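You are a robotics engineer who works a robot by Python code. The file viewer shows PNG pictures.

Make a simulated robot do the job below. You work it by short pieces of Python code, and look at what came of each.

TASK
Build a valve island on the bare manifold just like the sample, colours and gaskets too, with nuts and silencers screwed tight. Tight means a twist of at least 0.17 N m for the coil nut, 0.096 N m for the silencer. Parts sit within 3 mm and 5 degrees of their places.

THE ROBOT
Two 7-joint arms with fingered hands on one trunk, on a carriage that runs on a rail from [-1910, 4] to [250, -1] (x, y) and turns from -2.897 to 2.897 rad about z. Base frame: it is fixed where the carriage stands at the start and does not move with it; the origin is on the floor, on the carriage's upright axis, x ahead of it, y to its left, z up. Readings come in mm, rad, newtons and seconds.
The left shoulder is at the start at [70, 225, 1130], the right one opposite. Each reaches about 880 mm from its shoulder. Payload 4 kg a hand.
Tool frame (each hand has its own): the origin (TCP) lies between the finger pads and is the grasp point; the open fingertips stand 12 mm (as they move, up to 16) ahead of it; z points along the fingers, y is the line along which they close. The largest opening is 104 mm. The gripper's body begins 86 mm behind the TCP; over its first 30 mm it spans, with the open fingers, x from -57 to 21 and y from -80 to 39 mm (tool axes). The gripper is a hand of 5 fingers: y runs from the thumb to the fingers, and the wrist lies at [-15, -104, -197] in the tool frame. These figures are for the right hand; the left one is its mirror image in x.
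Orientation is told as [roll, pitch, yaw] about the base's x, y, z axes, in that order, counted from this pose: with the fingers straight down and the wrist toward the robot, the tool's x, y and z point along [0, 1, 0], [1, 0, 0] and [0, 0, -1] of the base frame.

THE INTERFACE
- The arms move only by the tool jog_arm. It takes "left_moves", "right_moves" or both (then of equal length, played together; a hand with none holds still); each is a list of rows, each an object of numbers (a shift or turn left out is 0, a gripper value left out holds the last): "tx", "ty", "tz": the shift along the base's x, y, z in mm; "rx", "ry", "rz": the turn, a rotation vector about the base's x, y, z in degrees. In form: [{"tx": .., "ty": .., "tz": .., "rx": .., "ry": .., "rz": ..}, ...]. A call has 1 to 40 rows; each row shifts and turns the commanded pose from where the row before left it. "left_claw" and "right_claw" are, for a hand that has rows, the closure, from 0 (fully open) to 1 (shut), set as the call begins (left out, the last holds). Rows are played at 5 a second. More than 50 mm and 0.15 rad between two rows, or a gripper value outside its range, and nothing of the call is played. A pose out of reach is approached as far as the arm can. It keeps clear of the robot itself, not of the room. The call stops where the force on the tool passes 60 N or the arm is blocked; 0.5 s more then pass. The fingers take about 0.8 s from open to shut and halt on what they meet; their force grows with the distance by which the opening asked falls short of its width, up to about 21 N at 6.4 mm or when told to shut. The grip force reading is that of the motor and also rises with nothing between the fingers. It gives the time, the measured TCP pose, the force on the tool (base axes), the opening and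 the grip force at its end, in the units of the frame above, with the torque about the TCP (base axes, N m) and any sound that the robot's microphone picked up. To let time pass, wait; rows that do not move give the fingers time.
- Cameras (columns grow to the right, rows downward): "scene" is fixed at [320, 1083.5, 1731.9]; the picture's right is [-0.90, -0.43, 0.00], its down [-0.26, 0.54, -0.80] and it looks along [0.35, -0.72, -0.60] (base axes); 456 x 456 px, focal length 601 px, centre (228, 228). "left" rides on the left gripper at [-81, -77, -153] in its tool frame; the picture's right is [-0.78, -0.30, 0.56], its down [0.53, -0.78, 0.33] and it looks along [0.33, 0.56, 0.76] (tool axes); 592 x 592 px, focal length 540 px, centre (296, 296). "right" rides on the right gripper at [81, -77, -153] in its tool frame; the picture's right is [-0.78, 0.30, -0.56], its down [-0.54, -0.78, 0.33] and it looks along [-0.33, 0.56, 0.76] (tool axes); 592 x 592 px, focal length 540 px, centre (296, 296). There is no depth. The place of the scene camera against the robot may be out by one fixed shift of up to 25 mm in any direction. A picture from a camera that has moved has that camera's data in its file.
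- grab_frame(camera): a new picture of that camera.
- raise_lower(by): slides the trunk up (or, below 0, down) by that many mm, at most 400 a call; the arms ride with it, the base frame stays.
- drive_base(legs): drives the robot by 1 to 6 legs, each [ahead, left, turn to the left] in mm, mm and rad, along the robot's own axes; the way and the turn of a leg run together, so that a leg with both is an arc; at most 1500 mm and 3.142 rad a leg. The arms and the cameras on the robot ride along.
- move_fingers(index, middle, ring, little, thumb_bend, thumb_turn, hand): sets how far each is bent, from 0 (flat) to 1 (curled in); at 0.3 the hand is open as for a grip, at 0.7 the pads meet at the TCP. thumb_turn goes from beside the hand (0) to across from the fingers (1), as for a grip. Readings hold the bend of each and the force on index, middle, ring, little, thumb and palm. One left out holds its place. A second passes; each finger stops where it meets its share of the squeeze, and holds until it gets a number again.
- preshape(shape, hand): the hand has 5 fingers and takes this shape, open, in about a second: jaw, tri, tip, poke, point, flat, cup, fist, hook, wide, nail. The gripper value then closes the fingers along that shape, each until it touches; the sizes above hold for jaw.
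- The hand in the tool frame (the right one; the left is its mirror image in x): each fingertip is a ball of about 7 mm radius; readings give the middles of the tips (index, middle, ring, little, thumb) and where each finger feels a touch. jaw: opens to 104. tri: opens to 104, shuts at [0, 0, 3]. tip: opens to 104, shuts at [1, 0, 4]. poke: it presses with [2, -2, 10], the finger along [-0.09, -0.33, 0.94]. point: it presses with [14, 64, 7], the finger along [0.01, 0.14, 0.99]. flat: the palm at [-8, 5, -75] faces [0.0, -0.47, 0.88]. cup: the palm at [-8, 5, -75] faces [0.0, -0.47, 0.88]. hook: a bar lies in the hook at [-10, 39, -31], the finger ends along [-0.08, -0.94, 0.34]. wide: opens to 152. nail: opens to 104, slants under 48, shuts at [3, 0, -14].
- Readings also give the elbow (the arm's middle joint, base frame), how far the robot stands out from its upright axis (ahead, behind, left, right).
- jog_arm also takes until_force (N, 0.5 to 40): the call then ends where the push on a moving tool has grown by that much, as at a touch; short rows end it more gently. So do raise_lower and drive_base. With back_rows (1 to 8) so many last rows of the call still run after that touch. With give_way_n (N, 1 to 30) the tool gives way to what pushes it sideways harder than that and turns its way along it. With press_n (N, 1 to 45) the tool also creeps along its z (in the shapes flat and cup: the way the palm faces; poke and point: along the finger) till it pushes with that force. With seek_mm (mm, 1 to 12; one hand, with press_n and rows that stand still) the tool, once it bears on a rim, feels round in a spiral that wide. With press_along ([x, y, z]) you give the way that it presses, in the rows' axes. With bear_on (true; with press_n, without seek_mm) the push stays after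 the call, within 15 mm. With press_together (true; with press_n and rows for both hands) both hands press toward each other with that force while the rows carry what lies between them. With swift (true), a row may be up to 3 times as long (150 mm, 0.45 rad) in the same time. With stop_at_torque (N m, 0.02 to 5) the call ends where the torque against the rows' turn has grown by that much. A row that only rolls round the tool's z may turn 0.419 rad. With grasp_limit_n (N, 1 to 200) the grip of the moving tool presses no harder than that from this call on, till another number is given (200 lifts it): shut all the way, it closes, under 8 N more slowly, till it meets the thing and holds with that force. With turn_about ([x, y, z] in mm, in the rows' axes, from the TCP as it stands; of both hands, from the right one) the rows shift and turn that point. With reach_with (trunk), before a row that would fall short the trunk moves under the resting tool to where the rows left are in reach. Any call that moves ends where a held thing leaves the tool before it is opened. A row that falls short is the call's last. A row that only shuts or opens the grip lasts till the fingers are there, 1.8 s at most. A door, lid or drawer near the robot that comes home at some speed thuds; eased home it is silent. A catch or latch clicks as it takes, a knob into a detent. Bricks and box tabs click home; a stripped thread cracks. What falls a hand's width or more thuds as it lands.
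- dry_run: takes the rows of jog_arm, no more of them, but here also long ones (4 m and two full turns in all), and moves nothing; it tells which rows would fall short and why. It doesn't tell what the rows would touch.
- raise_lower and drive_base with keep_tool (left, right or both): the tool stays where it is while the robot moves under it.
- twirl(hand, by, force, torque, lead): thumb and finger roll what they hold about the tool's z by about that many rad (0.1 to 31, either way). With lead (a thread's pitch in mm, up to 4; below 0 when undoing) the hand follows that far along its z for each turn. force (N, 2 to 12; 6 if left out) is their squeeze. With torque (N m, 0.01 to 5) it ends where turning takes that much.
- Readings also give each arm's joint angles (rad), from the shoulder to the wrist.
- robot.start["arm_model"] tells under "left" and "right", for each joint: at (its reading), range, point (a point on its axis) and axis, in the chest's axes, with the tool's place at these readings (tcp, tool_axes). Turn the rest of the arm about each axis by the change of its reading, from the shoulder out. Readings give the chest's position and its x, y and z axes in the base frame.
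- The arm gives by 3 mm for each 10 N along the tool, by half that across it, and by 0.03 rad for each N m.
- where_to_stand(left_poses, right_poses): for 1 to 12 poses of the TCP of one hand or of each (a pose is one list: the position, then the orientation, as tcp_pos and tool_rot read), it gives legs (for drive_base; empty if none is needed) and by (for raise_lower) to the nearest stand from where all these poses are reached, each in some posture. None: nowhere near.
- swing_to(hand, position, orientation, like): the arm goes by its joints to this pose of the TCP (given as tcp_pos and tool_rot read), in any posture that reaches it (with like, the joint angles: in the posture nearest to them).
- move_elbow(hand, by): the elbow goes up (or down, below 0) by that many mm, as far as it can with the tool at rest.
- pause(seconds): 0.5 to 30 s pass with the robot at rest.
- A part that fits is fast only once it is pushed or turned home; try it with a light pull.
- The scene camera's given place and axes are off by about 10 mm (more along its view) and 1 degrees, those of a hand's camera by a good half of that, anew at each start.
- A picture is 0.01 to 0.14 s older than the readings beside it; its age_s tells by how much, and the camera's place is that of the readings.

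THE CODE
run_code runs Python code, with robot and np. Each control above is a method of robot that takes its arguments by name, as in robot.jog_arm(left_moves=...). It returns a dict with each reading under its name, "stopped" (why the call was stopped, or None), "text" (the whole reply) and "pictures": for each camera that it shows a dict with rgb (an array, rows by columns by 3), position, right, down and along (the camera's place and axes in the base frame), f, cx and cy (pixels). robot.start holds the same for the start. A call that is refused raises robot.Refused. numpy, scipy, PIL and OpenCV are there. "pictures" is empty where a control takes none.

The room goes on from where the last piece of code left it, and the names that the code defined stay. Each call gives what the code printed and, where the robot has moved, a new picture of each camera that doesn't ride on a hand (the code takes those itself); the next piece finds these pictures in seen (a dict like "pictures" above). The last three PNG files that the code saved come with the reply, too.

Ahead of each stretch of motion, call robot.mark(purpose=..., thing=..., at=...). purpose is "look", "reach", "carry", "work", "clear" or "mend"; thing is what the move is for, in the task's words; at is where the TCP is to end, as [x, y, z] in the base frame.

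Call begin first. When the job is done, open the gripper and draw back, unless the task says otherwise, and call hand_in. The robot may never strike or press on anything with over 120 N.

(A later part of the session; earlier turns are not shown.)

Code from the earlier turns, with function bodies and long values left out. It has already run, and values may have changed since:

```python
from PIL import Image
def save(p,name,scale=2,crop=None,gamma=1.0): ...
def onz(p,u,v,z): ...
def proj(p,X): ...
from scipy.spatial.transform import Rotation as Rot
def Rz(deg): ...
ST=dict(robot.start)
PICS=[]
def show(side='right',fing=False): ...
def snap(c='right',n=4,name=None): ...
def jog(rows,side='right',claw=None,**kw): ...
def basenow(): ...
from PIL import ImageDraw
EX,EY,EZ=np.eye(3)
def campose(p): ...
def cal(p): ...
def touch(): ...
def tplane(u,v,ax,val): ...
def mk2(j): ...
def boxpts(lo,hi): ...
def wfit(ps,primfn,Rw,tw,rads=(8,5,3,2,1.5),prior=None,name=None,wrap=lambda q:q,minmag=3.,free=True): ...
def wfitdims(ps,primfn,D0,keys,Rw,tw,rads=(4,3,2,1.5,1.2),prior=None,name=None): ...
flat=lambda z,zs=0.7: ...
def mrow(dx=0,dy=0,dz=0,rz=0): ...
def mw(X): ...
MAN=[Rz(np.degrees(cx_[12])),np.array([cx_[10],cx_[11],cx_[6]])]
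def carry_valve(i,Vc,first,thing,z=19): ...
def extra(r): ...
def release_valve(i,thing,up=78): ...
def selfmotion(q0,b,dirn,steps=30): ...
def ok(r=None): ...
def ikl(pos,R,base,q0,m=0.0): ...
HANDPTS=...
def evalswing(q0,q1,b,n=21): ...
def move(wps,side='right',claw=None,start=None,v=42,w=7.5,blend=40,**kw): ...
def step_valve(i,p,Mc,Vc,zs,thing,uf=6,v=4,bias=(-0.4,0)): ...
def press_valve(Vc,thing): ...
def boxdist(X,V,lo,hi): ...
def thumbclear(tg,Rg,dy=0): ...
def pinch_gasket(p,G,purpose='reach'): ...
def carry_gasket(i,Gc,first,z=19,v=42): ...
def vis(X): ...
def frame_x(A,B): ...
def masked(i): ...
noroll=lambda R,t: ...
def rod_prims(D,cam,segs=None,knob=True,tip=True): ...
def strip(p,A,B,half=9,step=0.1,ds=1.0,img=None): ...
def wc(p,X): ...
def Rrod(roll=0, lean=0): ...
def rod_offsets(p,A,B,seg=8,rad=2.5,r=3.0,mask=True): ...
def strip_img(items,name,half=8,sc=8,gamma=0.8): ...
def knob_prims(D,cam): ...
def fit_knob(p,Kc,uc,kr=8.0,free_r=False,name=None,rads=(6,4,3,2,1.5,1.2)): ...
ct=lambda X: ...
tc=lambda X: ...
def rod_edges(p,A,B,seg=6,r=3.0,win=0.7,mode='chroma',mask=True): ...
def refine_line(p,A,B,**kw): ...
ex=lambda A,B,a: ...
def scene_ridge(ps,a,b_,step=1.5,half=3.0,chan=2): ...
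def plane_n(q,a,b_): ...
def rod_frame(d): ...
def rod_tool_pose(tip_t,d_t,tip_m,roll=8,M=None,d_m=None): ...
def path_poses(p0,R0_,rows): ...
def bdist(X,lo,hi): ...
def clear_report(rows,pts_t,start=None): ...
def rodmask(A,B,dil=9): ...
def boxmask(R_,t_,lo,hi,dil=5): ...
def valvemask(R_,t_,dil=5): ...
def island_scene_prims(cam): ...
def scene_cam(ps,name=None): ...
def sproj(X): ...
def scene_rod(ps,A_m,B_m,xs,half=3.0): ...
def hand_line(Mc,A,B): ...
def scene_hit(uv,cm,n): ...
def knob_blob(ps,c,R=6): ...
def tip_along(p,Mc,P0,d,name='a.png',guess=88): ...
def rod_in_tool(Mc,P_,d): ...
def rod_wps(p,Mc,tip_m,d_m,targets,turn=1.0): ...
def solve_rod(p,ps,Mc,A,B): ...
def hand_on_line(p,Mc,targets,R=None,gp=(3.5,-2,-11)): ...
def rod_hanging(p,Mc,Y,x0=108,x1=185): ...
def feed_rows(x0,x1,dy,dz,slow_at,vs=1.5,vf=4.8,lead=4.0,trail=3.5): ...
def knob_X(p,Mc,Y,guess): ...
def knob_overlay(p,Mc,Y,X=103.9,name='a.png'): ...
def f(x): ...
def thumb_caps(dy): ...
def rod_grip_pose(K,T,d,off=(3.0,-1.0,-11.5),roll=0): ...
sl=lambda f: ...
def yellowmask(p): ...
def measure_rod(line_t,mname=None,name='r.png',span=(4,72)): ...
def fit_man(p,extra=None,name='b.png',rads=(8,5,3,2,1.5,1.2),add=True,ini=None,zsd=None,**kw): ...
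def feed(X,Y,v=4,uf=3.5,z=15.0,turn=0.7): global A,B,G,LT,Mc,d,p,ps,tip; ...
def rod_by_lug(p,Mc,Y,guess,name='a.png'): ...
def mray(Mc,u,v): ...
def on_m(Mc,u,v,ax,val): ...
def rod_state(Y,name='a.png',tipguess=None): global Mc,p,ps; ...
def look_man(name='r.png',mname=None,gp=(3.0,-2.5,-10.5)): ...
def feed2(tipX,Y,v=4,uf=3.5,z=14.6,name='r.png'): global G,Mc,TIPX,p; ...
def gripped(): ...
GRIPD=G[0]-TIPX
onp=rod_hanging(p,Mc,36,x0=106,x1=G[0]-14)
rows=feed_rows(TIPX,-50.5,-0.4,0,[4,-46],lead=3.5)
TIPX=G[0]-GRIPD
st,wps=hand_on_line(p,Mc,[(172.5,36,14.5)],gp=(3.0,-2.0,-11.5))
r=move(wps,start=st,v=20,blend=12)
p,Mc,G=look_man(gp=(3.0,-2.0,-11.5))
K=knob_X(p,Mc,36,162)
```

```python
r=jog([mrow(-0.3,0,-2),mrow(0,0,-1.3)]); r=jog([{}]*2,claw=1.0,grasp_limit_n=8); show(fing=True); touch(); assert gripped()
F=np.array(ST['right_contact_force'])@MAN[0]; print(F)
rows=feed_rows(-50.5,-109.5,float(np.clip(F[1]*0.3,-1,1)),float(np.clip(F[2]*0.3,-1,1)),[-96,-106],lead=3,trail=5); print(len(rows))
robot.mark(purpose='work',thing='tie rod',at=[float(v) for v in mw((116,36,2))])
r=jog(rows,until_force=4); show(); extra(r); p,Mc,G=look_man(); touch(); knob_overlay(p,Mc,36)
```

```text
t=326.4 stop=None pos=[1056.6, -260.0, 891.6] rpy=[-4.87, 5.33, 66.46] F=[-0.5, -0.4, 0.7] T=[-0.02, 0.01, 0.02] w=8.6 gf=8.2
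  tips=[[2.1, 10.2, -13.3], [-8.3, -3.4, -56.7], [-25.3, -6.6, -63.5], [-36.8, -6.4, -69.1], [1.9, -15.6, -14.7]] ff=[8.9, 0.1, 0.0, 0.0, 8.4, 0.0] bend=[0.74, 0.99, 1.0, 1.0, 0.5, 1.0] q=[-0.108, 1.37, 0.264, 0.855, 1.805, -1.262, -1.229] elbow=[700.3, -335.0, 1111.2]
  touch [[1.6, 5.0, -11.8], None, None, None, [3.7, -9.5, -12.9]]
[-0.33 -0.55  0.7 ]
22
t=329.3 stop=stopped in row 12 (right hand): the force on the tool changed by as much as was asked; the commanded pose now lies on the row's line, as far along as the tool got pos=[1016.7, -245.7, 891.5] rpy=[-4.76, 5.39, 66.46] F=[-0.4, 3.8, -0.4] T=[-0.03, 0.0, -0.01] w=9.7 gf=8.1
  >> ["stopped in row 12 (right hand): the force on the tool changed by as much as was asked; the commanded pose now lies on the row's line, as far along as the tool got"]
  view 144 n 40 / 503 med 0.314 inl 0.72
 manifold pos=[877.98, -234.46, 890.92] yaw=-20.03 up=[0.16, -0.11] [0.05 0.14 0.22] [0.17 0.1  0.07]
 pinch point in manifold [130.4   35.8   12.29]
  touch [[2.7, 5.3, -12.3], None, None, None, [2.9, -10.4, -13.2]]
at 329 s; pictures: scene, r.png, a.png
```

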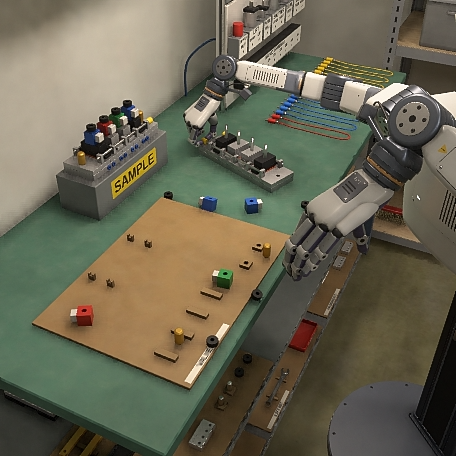

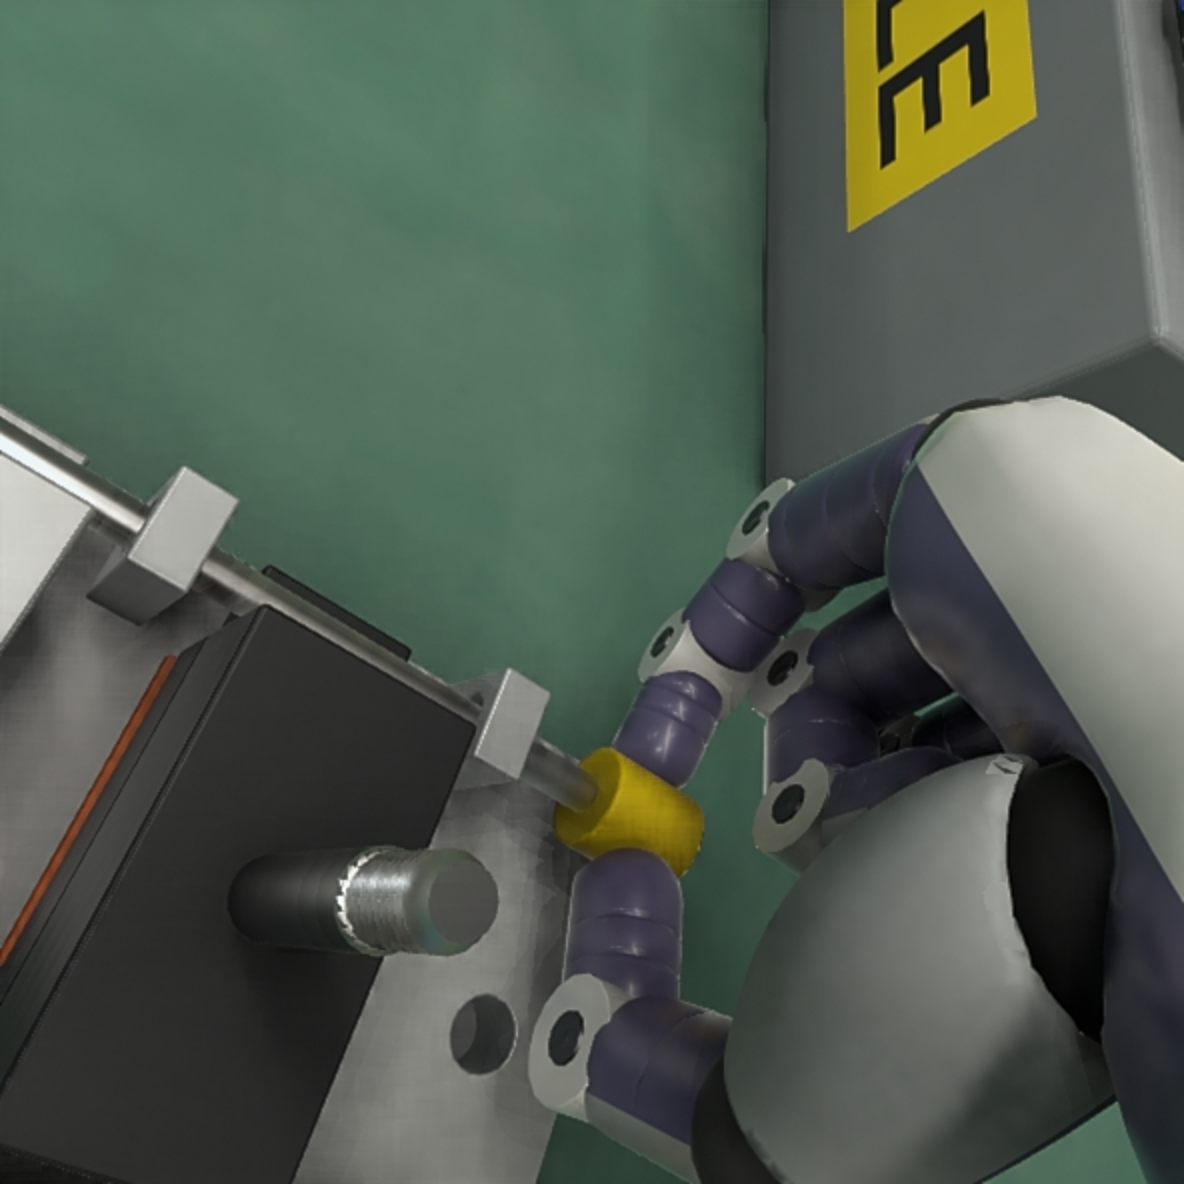

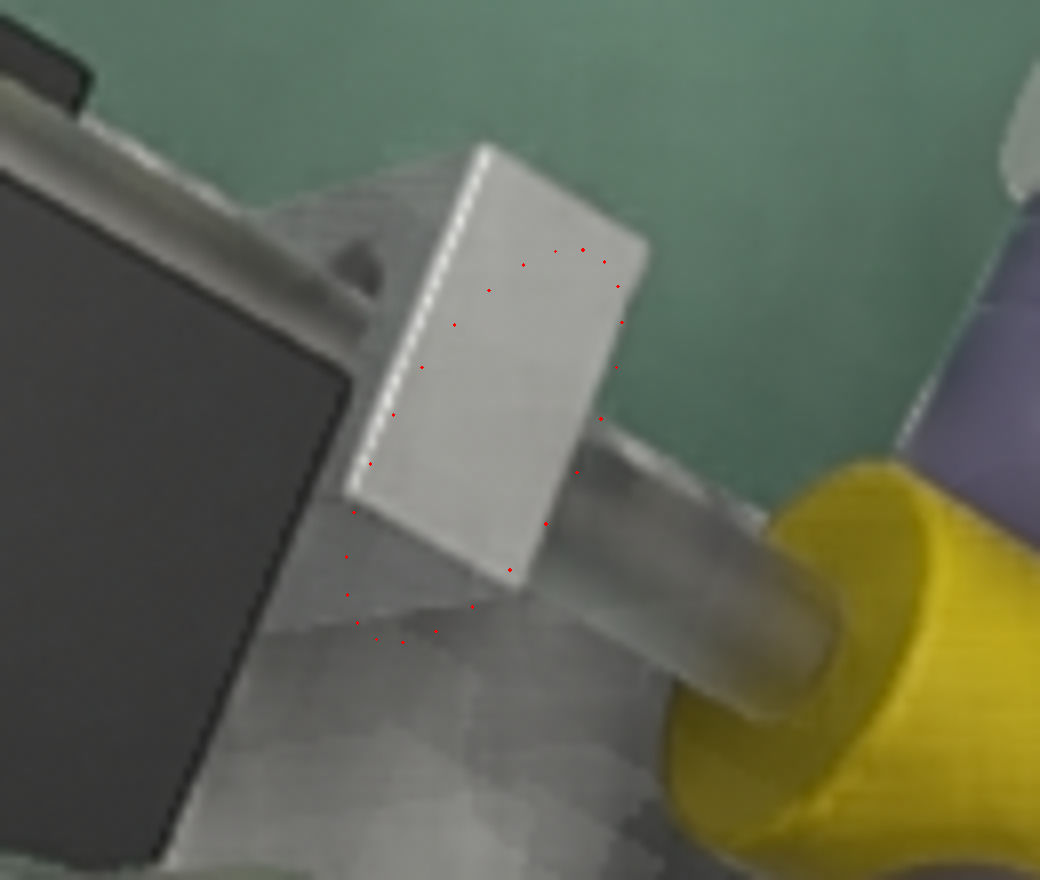

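```python
K=knob_X(p,Mc,36,121); print(K)
rows=[mrow(0,0.8,0.2),mrow(-0.5,0.8,0.2)]+feed_rows(K[0]-213.5,101.5-213,0.3,0,[-96,-106],vs=1.3,lead=3,trail=8); print(len(rows))
r=jog(rows,until_force=5); show(); extra(r); p,Mc,G=look_man(); touch(); knob_overlay(p,Mc,36)
```

```text
[119.39  34.92  14.5 ]
16
t=332.7 stop=None pos=[1002.6, -239.2, 892.8] rpy=[-4.81, 5.1, 66.58] F=[2.3, -0.2, 1.9] T=[-0.03, 0.01, 0.02] w=10.0 gf=8.2
  >> []
  view 145 n 24 / 503 med 0.135 inl 0.92
 manifold pos=[878.54, -234.59, 890.92] yaw=-19.71 up=[-0.04, -0.28] [0.07 0.12 0.22] [0.16 0.08 0.06]
 pinch point in manifold [114.57  36.86  11.76]
  touch [[2.6, 4.9, -10.6], None, None, None, [2.6, -10.9, -13.4]]
at 333 s; pictures: scene, r.png, a.png
```

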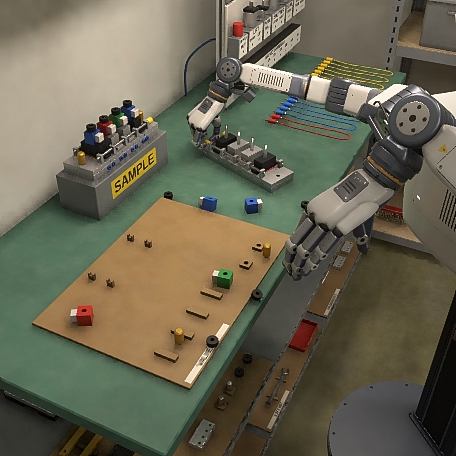

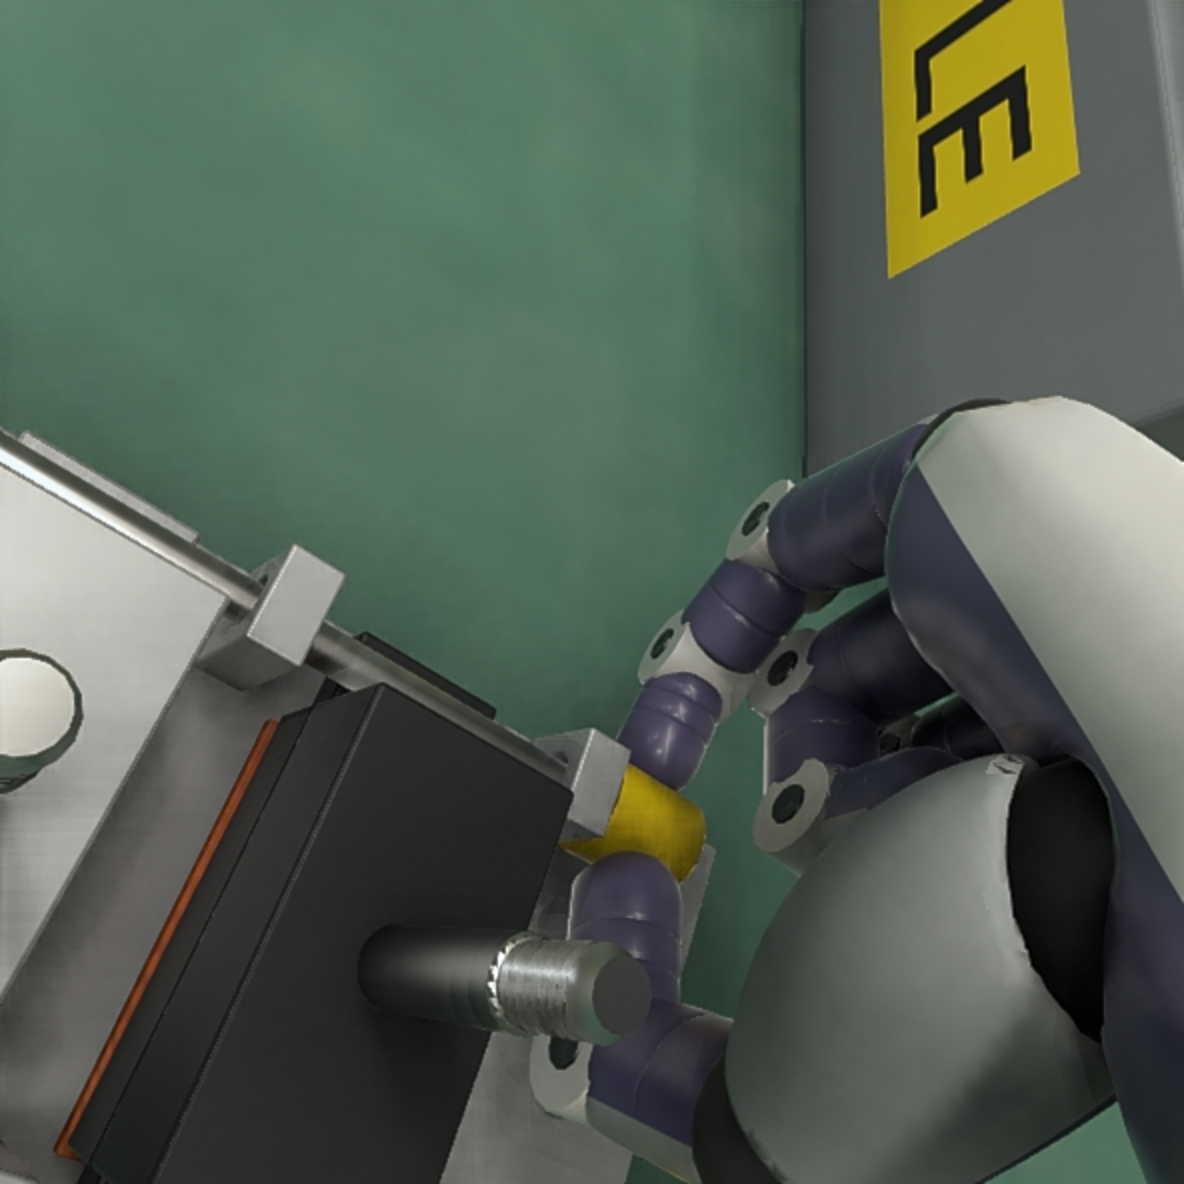

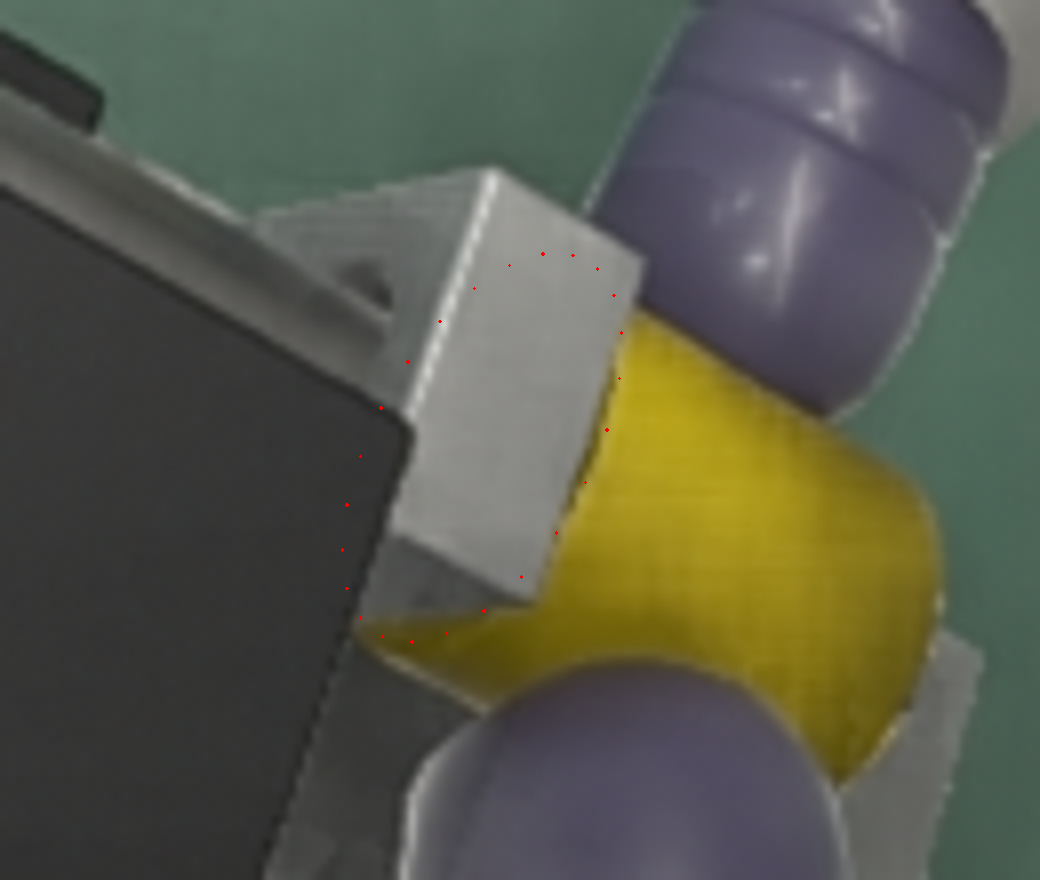

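```python
def vis(X,pics=None):
    out=[]
    for q in PICS:
        if q['cam']!='right': continue
        c=cal(q); uv=proj(c,X); d=(np.array(X)-c['position'])@c['along']
        if d>0 and (uv>25).all() and (uv<567).all() and not (uv[0]>290 and uv[1]>190): out.append((int(np.linalg.norm(np.array(X)-c['position'])),q['idx'],np.round(uv).astype(int).tolist()))
    return sorted(out)
CO=dict(blue1=(870,-8,880),blue2=(775,-47,878),green=(711,232,884),red=(908,452,884))
def mosaic(items,name,n=4,px=300):
    ims=[]
    for i,X,half in items:
        q=PICS[i]; c=cal(q); uv=proj(c,X); d=(np.array(X)-c['position'])@c['along']; h=half*540/d
        im=Image.fromarray(np.clip(255*(np.clip(q['rgb'],0,255)/255)**0.75,0,255).astype(np.uint8)).transform((px,px),Image.EXTENT,(uv[0]-h,uv[1]-h,uv[0]+h,uv[1]+h),Image.BICUBIC)
        ImageDraw.Draw(im).text((4,4),str(i),fill=(255,255,0)); ims.append(np.array(im))
    while len(ims)%n: ims.append(np.zeros_like(ims[0]))
    Image.fromarray(np.vstack([np.hstack(ims[k:k+n]) for k in range(0,len(ims),n)])).save(name)
it=[]
for k,X in CO.items():
    v=vis(X); print(k,v); sel=[]
    for d_,i,uv in v:
        if all(np.linalg.norm(campose(PICS[i])[1]-campose(PICS[j])[1])>45 for j in sel): sel.append(i)
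    it+=[(i,X,42) for i in (sel+sel*4)[:4]]
mosaic(it,'a.png')
print('sample',vis((1125,0,1025))[:8])
```

```text
blue1 [(327, 7, [370, 35]), (336, 55, [284, 52]), (337, 54, [283, 52]), (343, 42, [358, 105]), (344, 41, [359, 105]), (345, 53, [273, 69]), (353, 40, [342, 120]), (373, 6, [291, 116]), (378, 10, [170, 91]), (384, 67, [161, 68]), (443, 5, [109, 132])]
blue2 [(281, 42, [207, 85]), (282, 41, [207, 86]), (293, 40, [193, 107]), (299, 53, [97, 44]), (348, 6, [137, 43])]
green [(214, 26, [274, 65]), (237, 27, [228, 123]), (256, 25, [193, 178]), (301, 14, [411, 30]), (302, 16, [414, 26]), (322, 17, [358, 82]), (326, 13, [348, 103])]
red [(217, 39, [249, 188]), (247, 38, [206, 229]), (378, 57, [500, 157]), (380, 58, [497, 153]), (494, 25, [449, 26]), (581, 13, [564, 95])]
sample [(419, 74, [567, 43]), (489, 5, [481, 102])]
at 333 s; pictures: a.png
```

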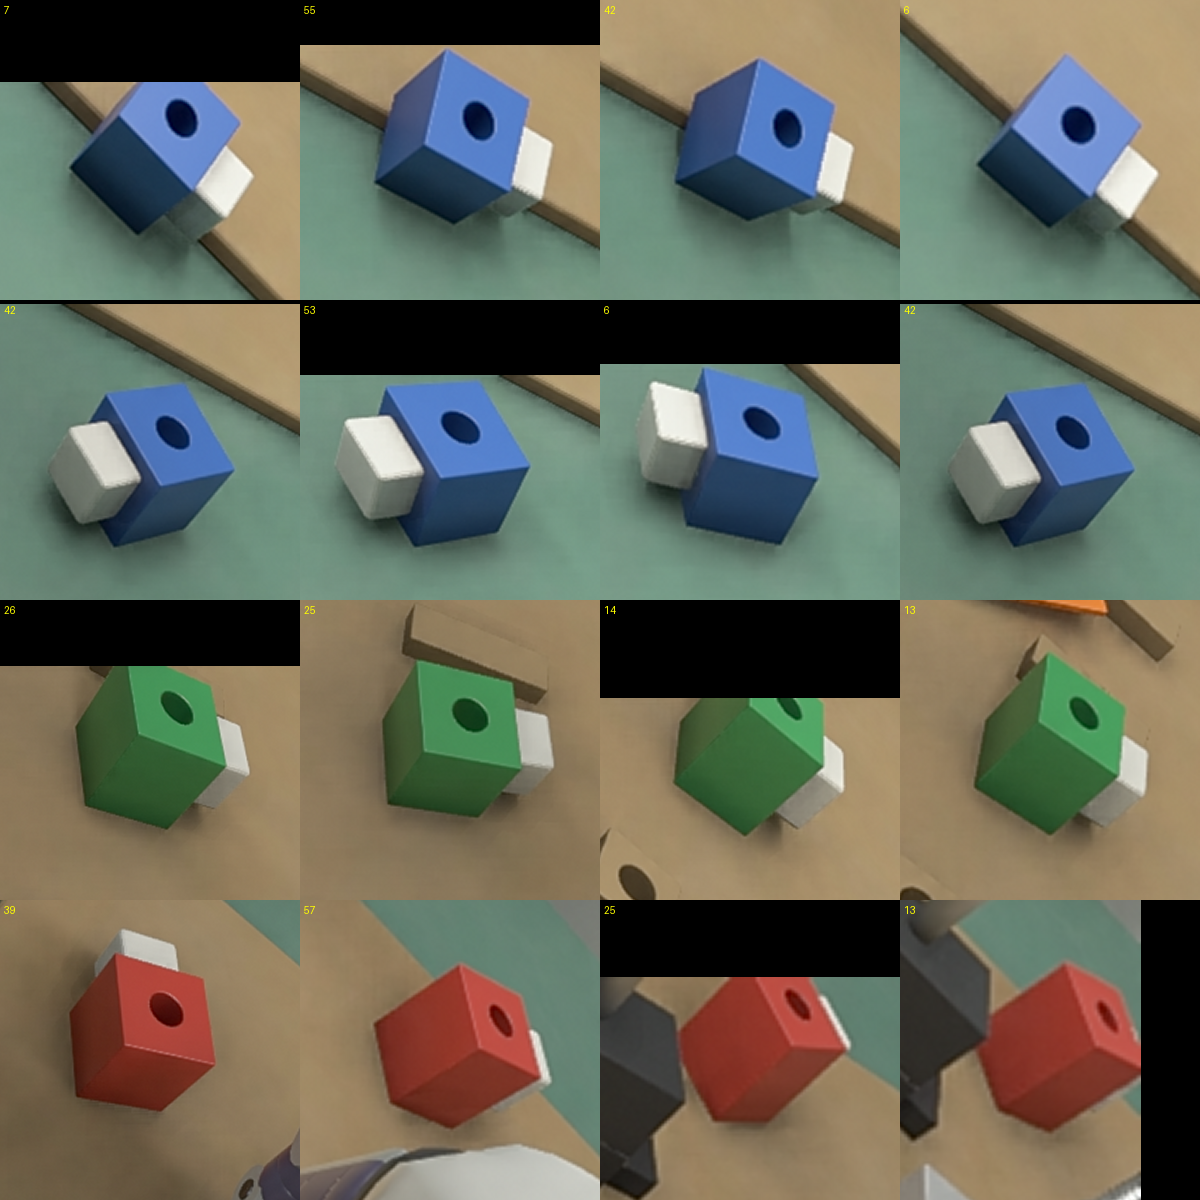

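```python
CD=dict(a=14.,b=14.,h=30.,rh=4.8,pl=12.,pw=9.,p0=4.,p1=26.)
def coil_prims(D,cam,plug=True,bottom=True):
    a,b_,h=D['a'],D['b'],D['h']; pr=[]
    vis={(0,1):cam[0]>20,(0,0):cam[0]<-20,(1,1):cam[1]>20,(1,0):cam[1]<-20}
    for s in(0,1):
        sg=2*s-1
        pr.append(('L',(-a,sg*b_,h),(a,sg*b_,h),8)); pr.append(('L',(sg*a,-b_,h),(sg*a,b_,h),8))
        if bottom and vis[(1,s)]: pr.append(('L',(-a,sg*b_,0),(a,sg*b_,0),8))
        if bottom and s==0 and vis[(0,0)]: pr.append(('L',(-a,-b_,0),(-a,b_,0),8))
        for t in(0,1):
            if (vis[(0,s)] and (s==0 or not vis[(1,1-t)])) or vis[(1,t)]: pr.append(('L',(sg*a,(2*t-1)*b_,0),(sg*a,(2*t-1)*b_,h),8))
    pr.append(('C',(0,0,h),EX,EY,D['rh'],20))
    if plug:
        x1=a+D['pl'];w=D['pw'];z1=D['p1'];z0=D['p0']; x0=a+(5 if cam[0]<-20 else 0)
        pr.append(('L',(x1,-w,z1),(x1,w,z1),6))
        for sg in(-1,1):
            pr.append(('L',(x0,sg*w,z1),(x1,sg*w,z1),4))
            if (cam[0]>30) or (sg*cam[1]>40 and cam[0]>-60): pr.append(('L',(x1,sg*w,z0),(x1,sg*w,z1),6))
            if sg*cam[1]>40 and cam[0]>-60: pr.append(('L',(x0,sg*w,z0),(x1,sg*w,z0),4))
        if cam[0]>30: pr.append(('L',(x1,-w,z0),(x1,w,z0),6))
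    return pr
def coil_init(i,X,pts,z,half=42,px=300,col=0,row=0):
    """pts: top corners in the mosaic (plug side first two)"""
    c=cal(PICS[i]); uv=proj(c,X); d=(np.array(X)-c['position'])@c['along']; h=half*540/d
    W=[onz(c,*(uv-h+(np.array(q)-[col*px,row*px])*2*h/px),z) for q in pts]; ctr=np.mean(W,0); v=(W[0]+W[1])/2-ctr
    print(np.round(ctr,1),round(np.degrees(np.arctan2(v[1],v[0])),1),[round(np.linalg.norm(W[k]-W[(k+1)%4]),1) for k in range(4)])
    return Rz(np.degrees(np.arctan2(v[1],v[0]))),ctr-[0,0,30]
B2=coil_init(42,CO['blue2'],[(108,394),(162,487),(233,470),(186,384)],893,row=1)
GR=coil_init(25,CO['green'],[(512,682),(521,765),(424,753),(418,660)],899,col=1,row=2)
RE=coil_init(39,CO['red'],[(116,955),(203,966),(214,1063),(125,1045)],899,row=3)
B1=coil_init(6,CO['blue1'],[(1141,124),(1091,197),(1013,127),(1065,55)],896,col=3)
nm=lambda i:dict(PICS[i],mask=None)
B2,D=wfitdims([nm(42),nm(53),nm(6),nm(40)],coil_prims,CD,['a','b','h','rh','pl','pw','p0','p1'],*B2,rads=(6,4,3,2,1.5,1.2),prior=flat(862.8),name='w')
GR,D2=wfitdims([nm(25),nm(27),nm(13),nm(17)],coil_prims,CD,['a','b','h','rh','pl','pw','p0','p1'],*GR,rads=(6,4,3,2,1.5,1.2),prior=flat(869.2))
```

```text
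[775.2 -53.4 893. ] -139.9 [np.float64(27.4), np.float64(26.4), np.float64(27.1), np.float64(27.4)]
[710.6 234.1 899. ] 11.4 [np.float64(26.6), np.float64(27.6), np.float64(28.2), np.float64(27.4)]
[910.1 456.6 899. ] 28.6 [np.float64(28.3), np.float64(31.3), np.float64(26.8), np.float64(26.8)]
[870.6 -12.2 896. ] -0.1 [np.float64(38.0), np.float64(26.7), np.float64(37.3), np.float64(27.9)]
  view 42 n 105 / 112 med 0.124 inl 0.9
  view 53 n 100 / 112 med 0.119 inl 0.91
  view 6 n 103 / 112 med 0.16 inl 0.88
  view 40 n 104 / 112 med 0.109 inl 0.89
pos=[775.26, -51.7, 862.56] yaw=-140.20 up=[0.03, -0.21] {'a': 13.81, 'b': 13.78, 'h': 29.5, 'rh': 5.03, 'pl': 12.94, 'pw': 8.95, 'p0': 2.42, 'p1': 24.78} [0.05 0.05 0.11 0.03 0.07 0.04 0.13 0.13]
  view 25 n 104 / 106 med 0.134 inl 0.98
  view 27 n 99 / 106 med 0.145 inl 0.97
  view 13 n 101 / 106 med 0.129 inl 0.99
  view 17 n 99 / 106 med 0.158 inl 0.99
pos=[710.46, 233.75, 869.1] yaw=9.05 up=[-0.06, -0.13] {'a': 13.85, 'b': 13.85, 'h': 29.53, 'rh': 5.07, 'pl': 12.97, 'pw': 9.05, 'p0': 4.0, 'p1': 25.03} [0.05 0.06 0.11 0.03 0.08 0.06 2.   0.11]
at 333 s; pictures: w0.png, w1.png, w2.png
```

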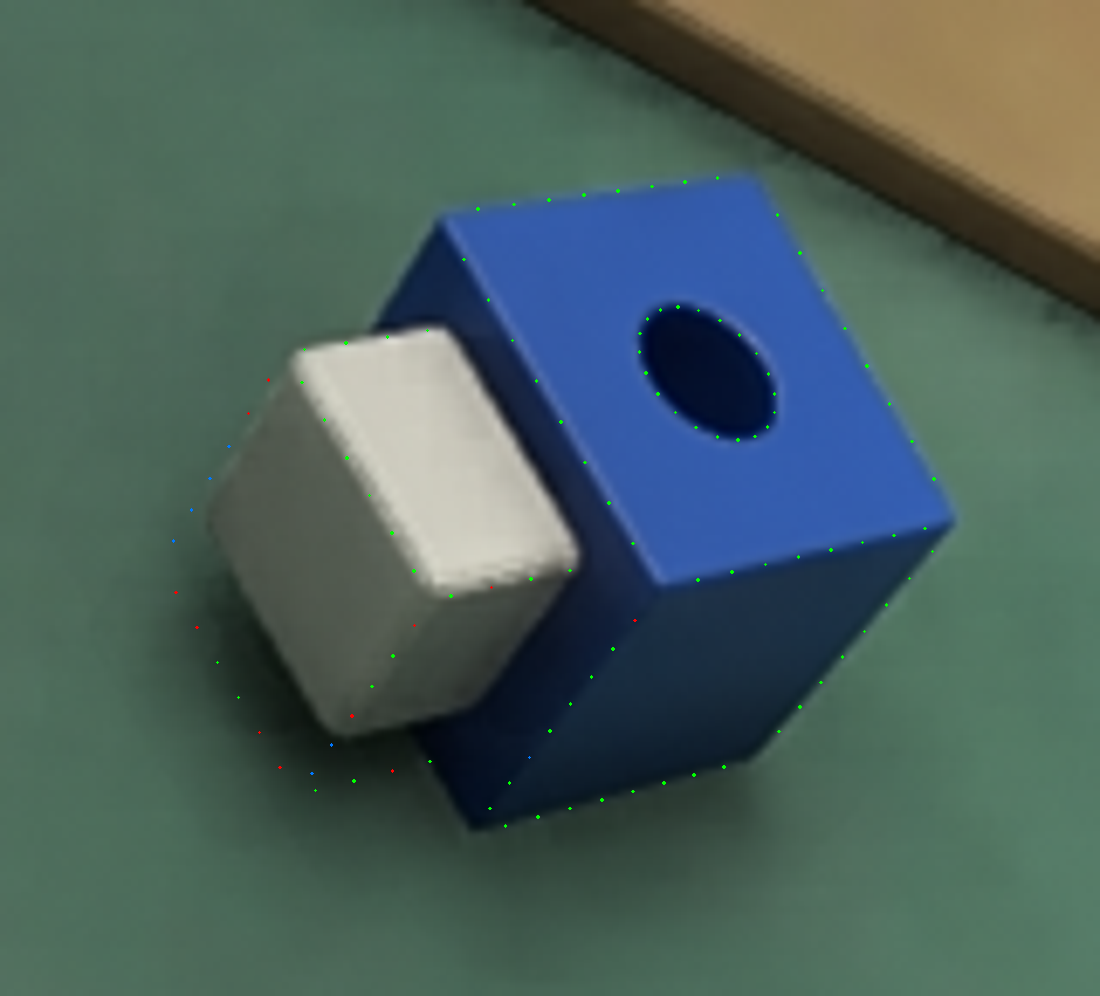

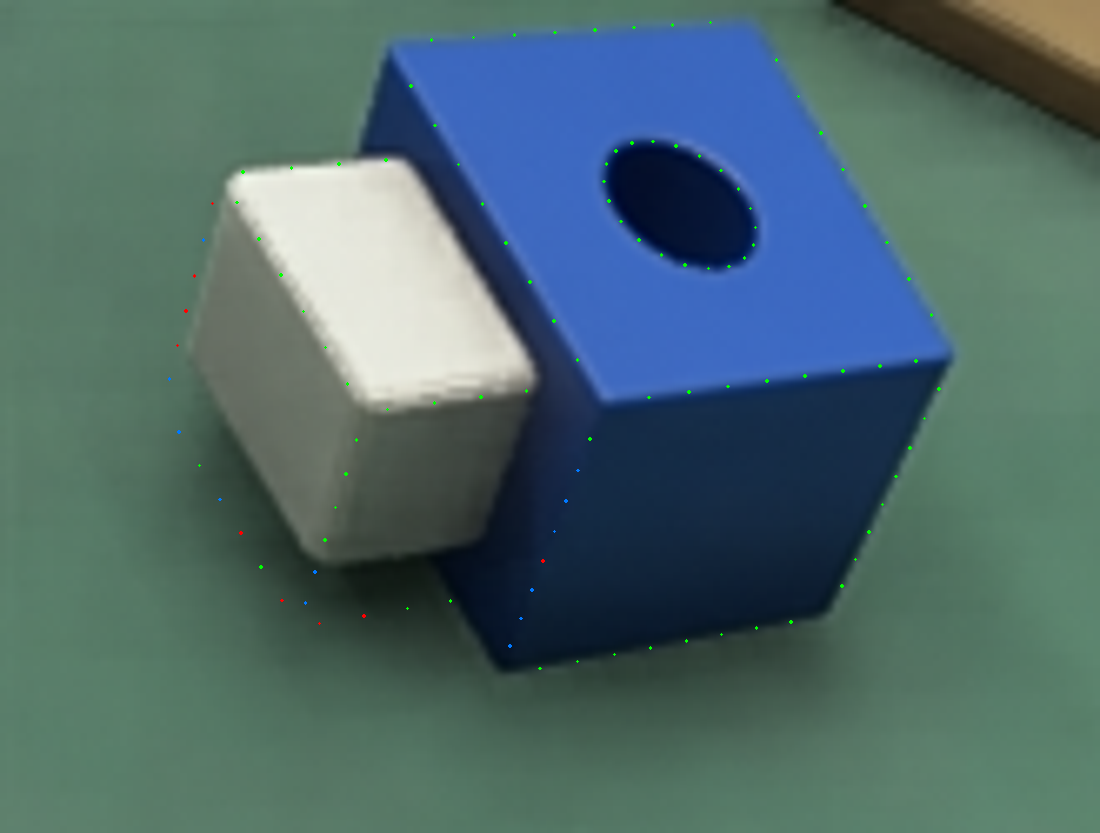

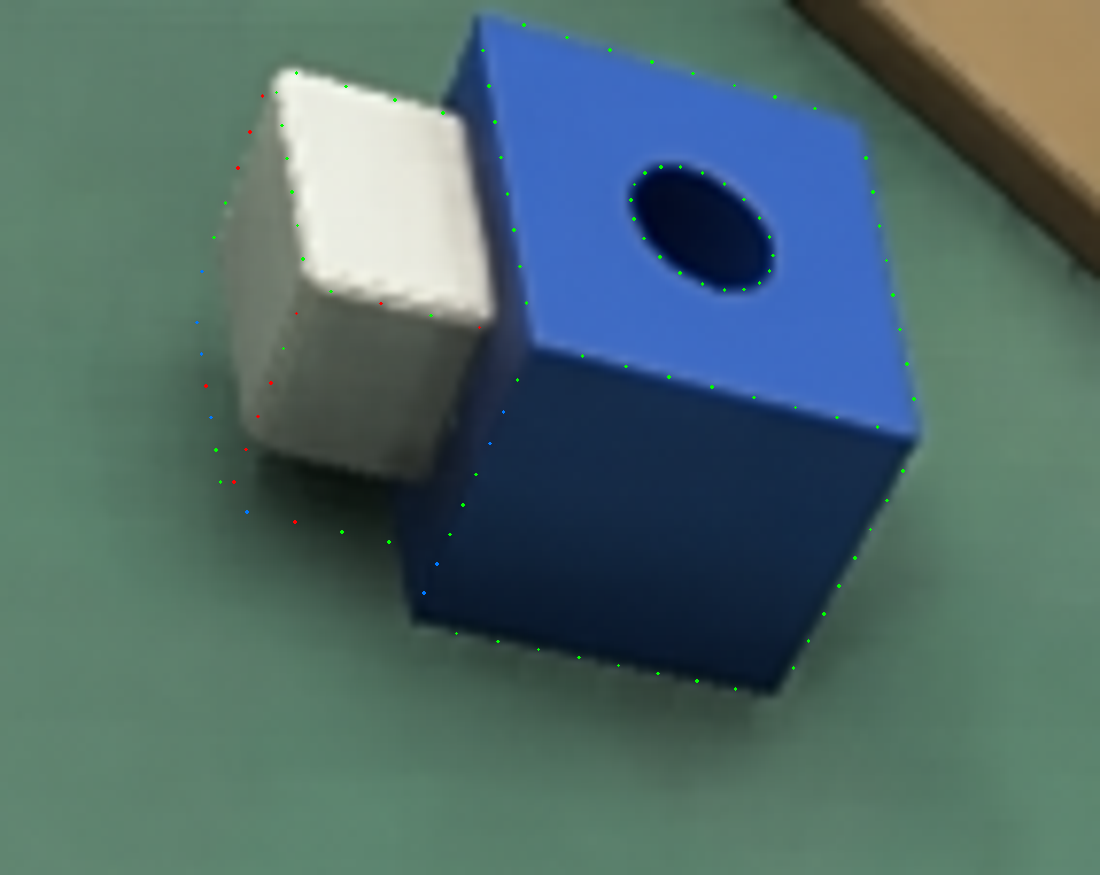

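```python
CD=dict(a=13.83,b=13.83,h=29.55,rh=5.05,pl=12.9,pw=9.0,p0=7.3,p1=24.9)
cp=lambda c:coil_prims(CD,c)
RE=wfit([nm(39),nm(38),nm(57)],cp,*RE,rads=(6,4,3,2,1.5,1.2),prior=flat(869.2))
B1=coil_init(6,CO['blue1'],[(1141,124),(1091,197),(1013,127),(1065,55)],896,col=3)
R0_=Rz(8)@Rot.from_euler('x',14,degrees=True).as_matrix()
B1=wfit([nm(6),nm(42),nm(67),nm(53),nm(10),nm(55)],cp,R0_,np.array([870.6,-8,896])-R0_@[0,0,29.5],rads=(10,8,6,4,3,2,1.5,1.2),name='w')
print(np.round(boxpts((-14,-14,0),(14,14,0))[::2]@B1[0].T+B1[1],1))
print('tri w36: index tip',tplane(302,343,0,8.3),'DIP',tplane(312,301,0,17.5),'PIP',tplane(359,258,0,19),'thumb IP',tplane(278,511,0,10))
print('tri closed: index DIP',tplane(294,364,0,17.5),'PIP',tplane(345,313,0,19),'thumb IP',tplane(301,441,0,10))
```

```text
view 39 n 98 / 106 med 0.102 inl 0.97
  view 38 n 97 / 106 med 0.148 inl 0.98
  view 57 n 104 / 106 med 0.191 inl 0.88
pos=[910.64, 456.1, 868.6] yaw=29.85 up=[-0.22, -0.14] [0.43 0.42 0.36] [0.07 0.06 0.09]
[870.6 -12.2 896. ] -0.1 [np.float64(38.0), np.float64(26.7), np.float64(37.3), np.float64(27.9)]
  view 6 n 104 / 106 med 0.098 inl 0.98
  view 42 n 106 / 106 med 0.125 inl 0.99
  view 67 n 106 / 106 med 0.122 inl 0.99
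  view 53 n 106 / 106 med 0.097 inl 0.97
  view 10 n 106 / 106 med 0.12 inl 0.99
  view 55 n 106 / 106 med 0.086 inl 0.98
pos=[870.95, 0.67, 866.31] yaw=-0.51 up=[-0.22, -20.63] [0.3  0.3  0.33] [0.07 0.06 0.06]
[[856.8 -12.3 861.3]
 [857.1  13.9 871.3]
 [884.8 -12.5 861.3]
 [885.1  13.6 871.4]]
tri w36: index tip [ 8.3  25.07  4.56] DIP [ 17.5   31.79 -10.57] PIP [ 19.    37.68 -34.93] thumb IP [ 10.   -37.02 -19.21]
tri closed: index DIP [ 17.5    5.49 -13.96] PIP [ 19.    15.32 -36.96] thumb IP [ 10.   -17.28 -19.48]
at 333 s; pictures: w0.png, w1.png, w2.png
```

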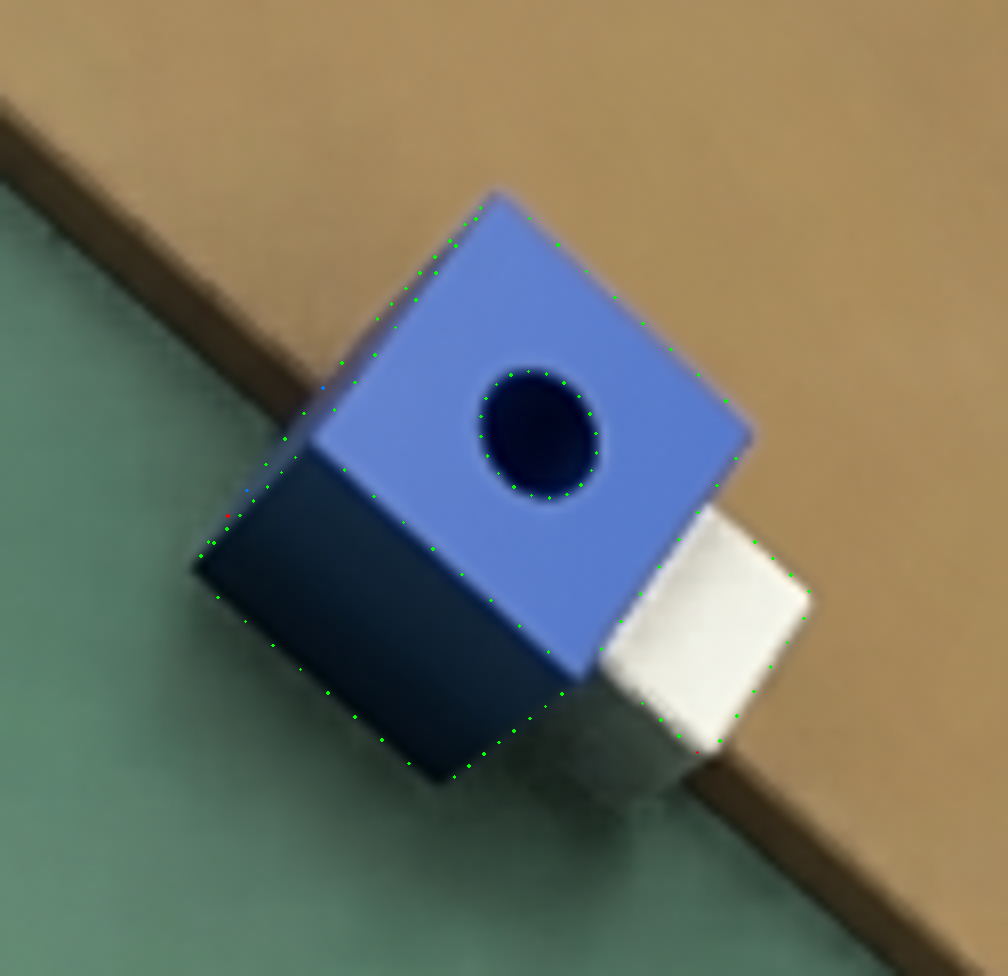

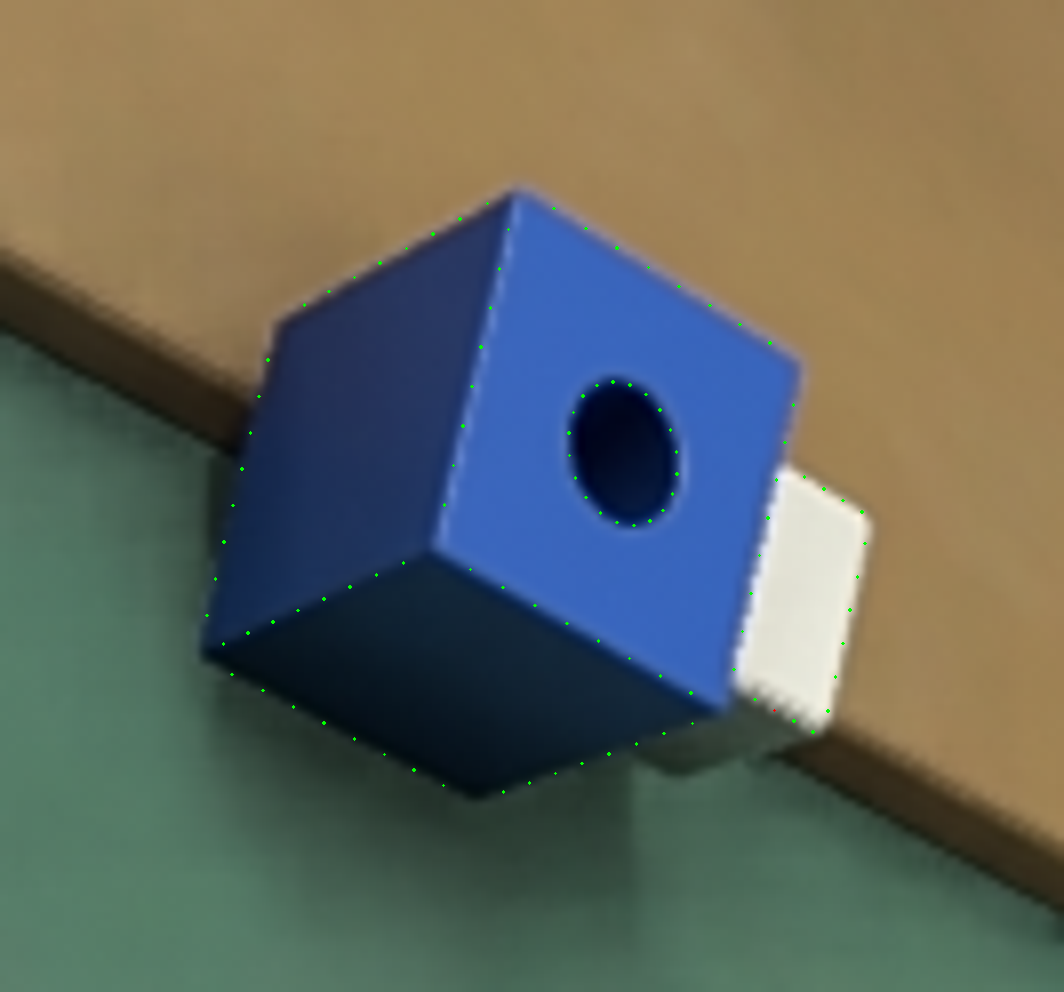

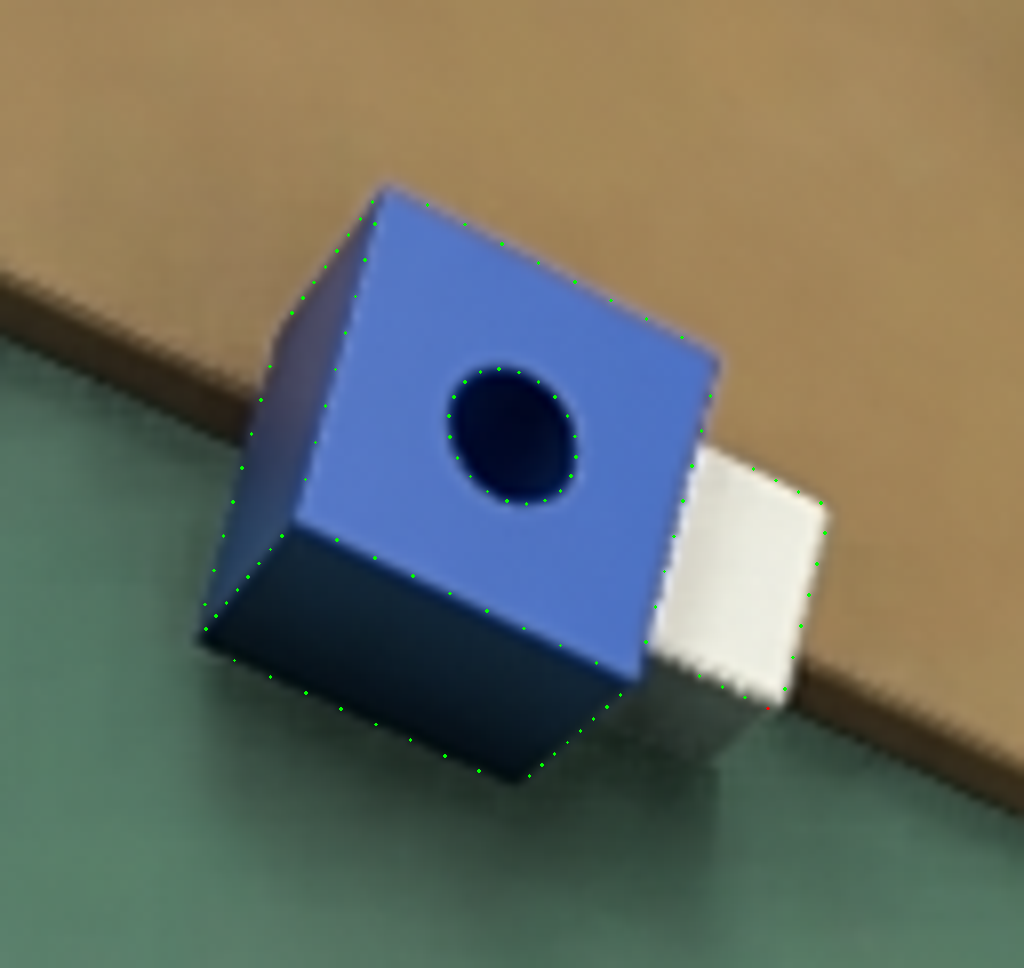

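```python
show(fing=True)
```

```text
t=332.7 stop=None pos=[1002.6, -239.2, 892.8] rpy=[-4.81, 5.1, 66.58] F=[2.3, -0.2, 1.9] T=[-0.03, 0.01, 0.02] w=10.0 gf=8.2
  tips=[[3.8, 8.7, -13.4], [-9.7, -2.1, -59.1], [-25.8, -4.1, -65.3], [-37.1, -5.4, -71.0], [1.5, -16.0, -14.6]] ff=[7.8, 0.0, 0.1, 0.0, 8.6, 0.1] bend=[0.75, 1.0, 1.0, 1.0, 0.5, 1.0] q=[-0.51, 1.183, 0.799, 1.248, 1.583, -1.316, -1.014] elbow=[648.0, -365.9, 1065.6]
at 333 s; pictures: none, as the robot has not moved
```

```python
ps=snap('scene',4); save(ps,'s.png',2.4)
p=snap('right',3); save(p,'r.png',2)
print(basenow(), B2,GR,RE,B1)
print(ST['left_tcp_pos'],ST['left_elbow'],ST['left_tool_rot'])
print(HANDPTS)
```

```text
(243.1, np.float64(45.542879698537384), 1174.6) (array([[-0.77,  0.64,  0.  ],
       [-0.64, -0.77, -0.  ],
       [-0.  , -0.  ,  1.  ]]), array([775.26, -51.7 , 862.56])) (array([[ 0.99, -0.16, -0.  ],
       [ 0.16,  0.99, -0.  ],
       [ 0.  ,  0.  ,  1.  ]]), array([710.46, 233.75, 869.1 ])) (array([[ 0.87, -0.5 , -0.  ],
       [ 0.5 ,  0.87, -0.  ],
       [ 0.  ,  0.  ,  1.  ]]), array([910.64, 456.1 , 868.6 ])) (array([[ 1.  ,  0.01, -0.  ],
       [-0.01,  0.93, -0.36],
       [ 0.  ,  0.36,  0.93]]), array([870.95,   0.67, 866.31]))
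[453.4, 430.2, 1191.4] [112.0, 525.0, 1289.6] [0.0, 0.0, 0.796]
[[   0.    0.   12.]
 [   0.   62.   12.]
 [   0.  -62.   12.]
 [ -55.   45.  -60.]
 [  22.   45.  -90.]
 [ -55.  -80. -100.]
 [  22.  -80. -100.]
 [ 100.  -85. -160.]
 [ -15. -104. -197.]]
at 333 s; pictures: s.png, r.png
```

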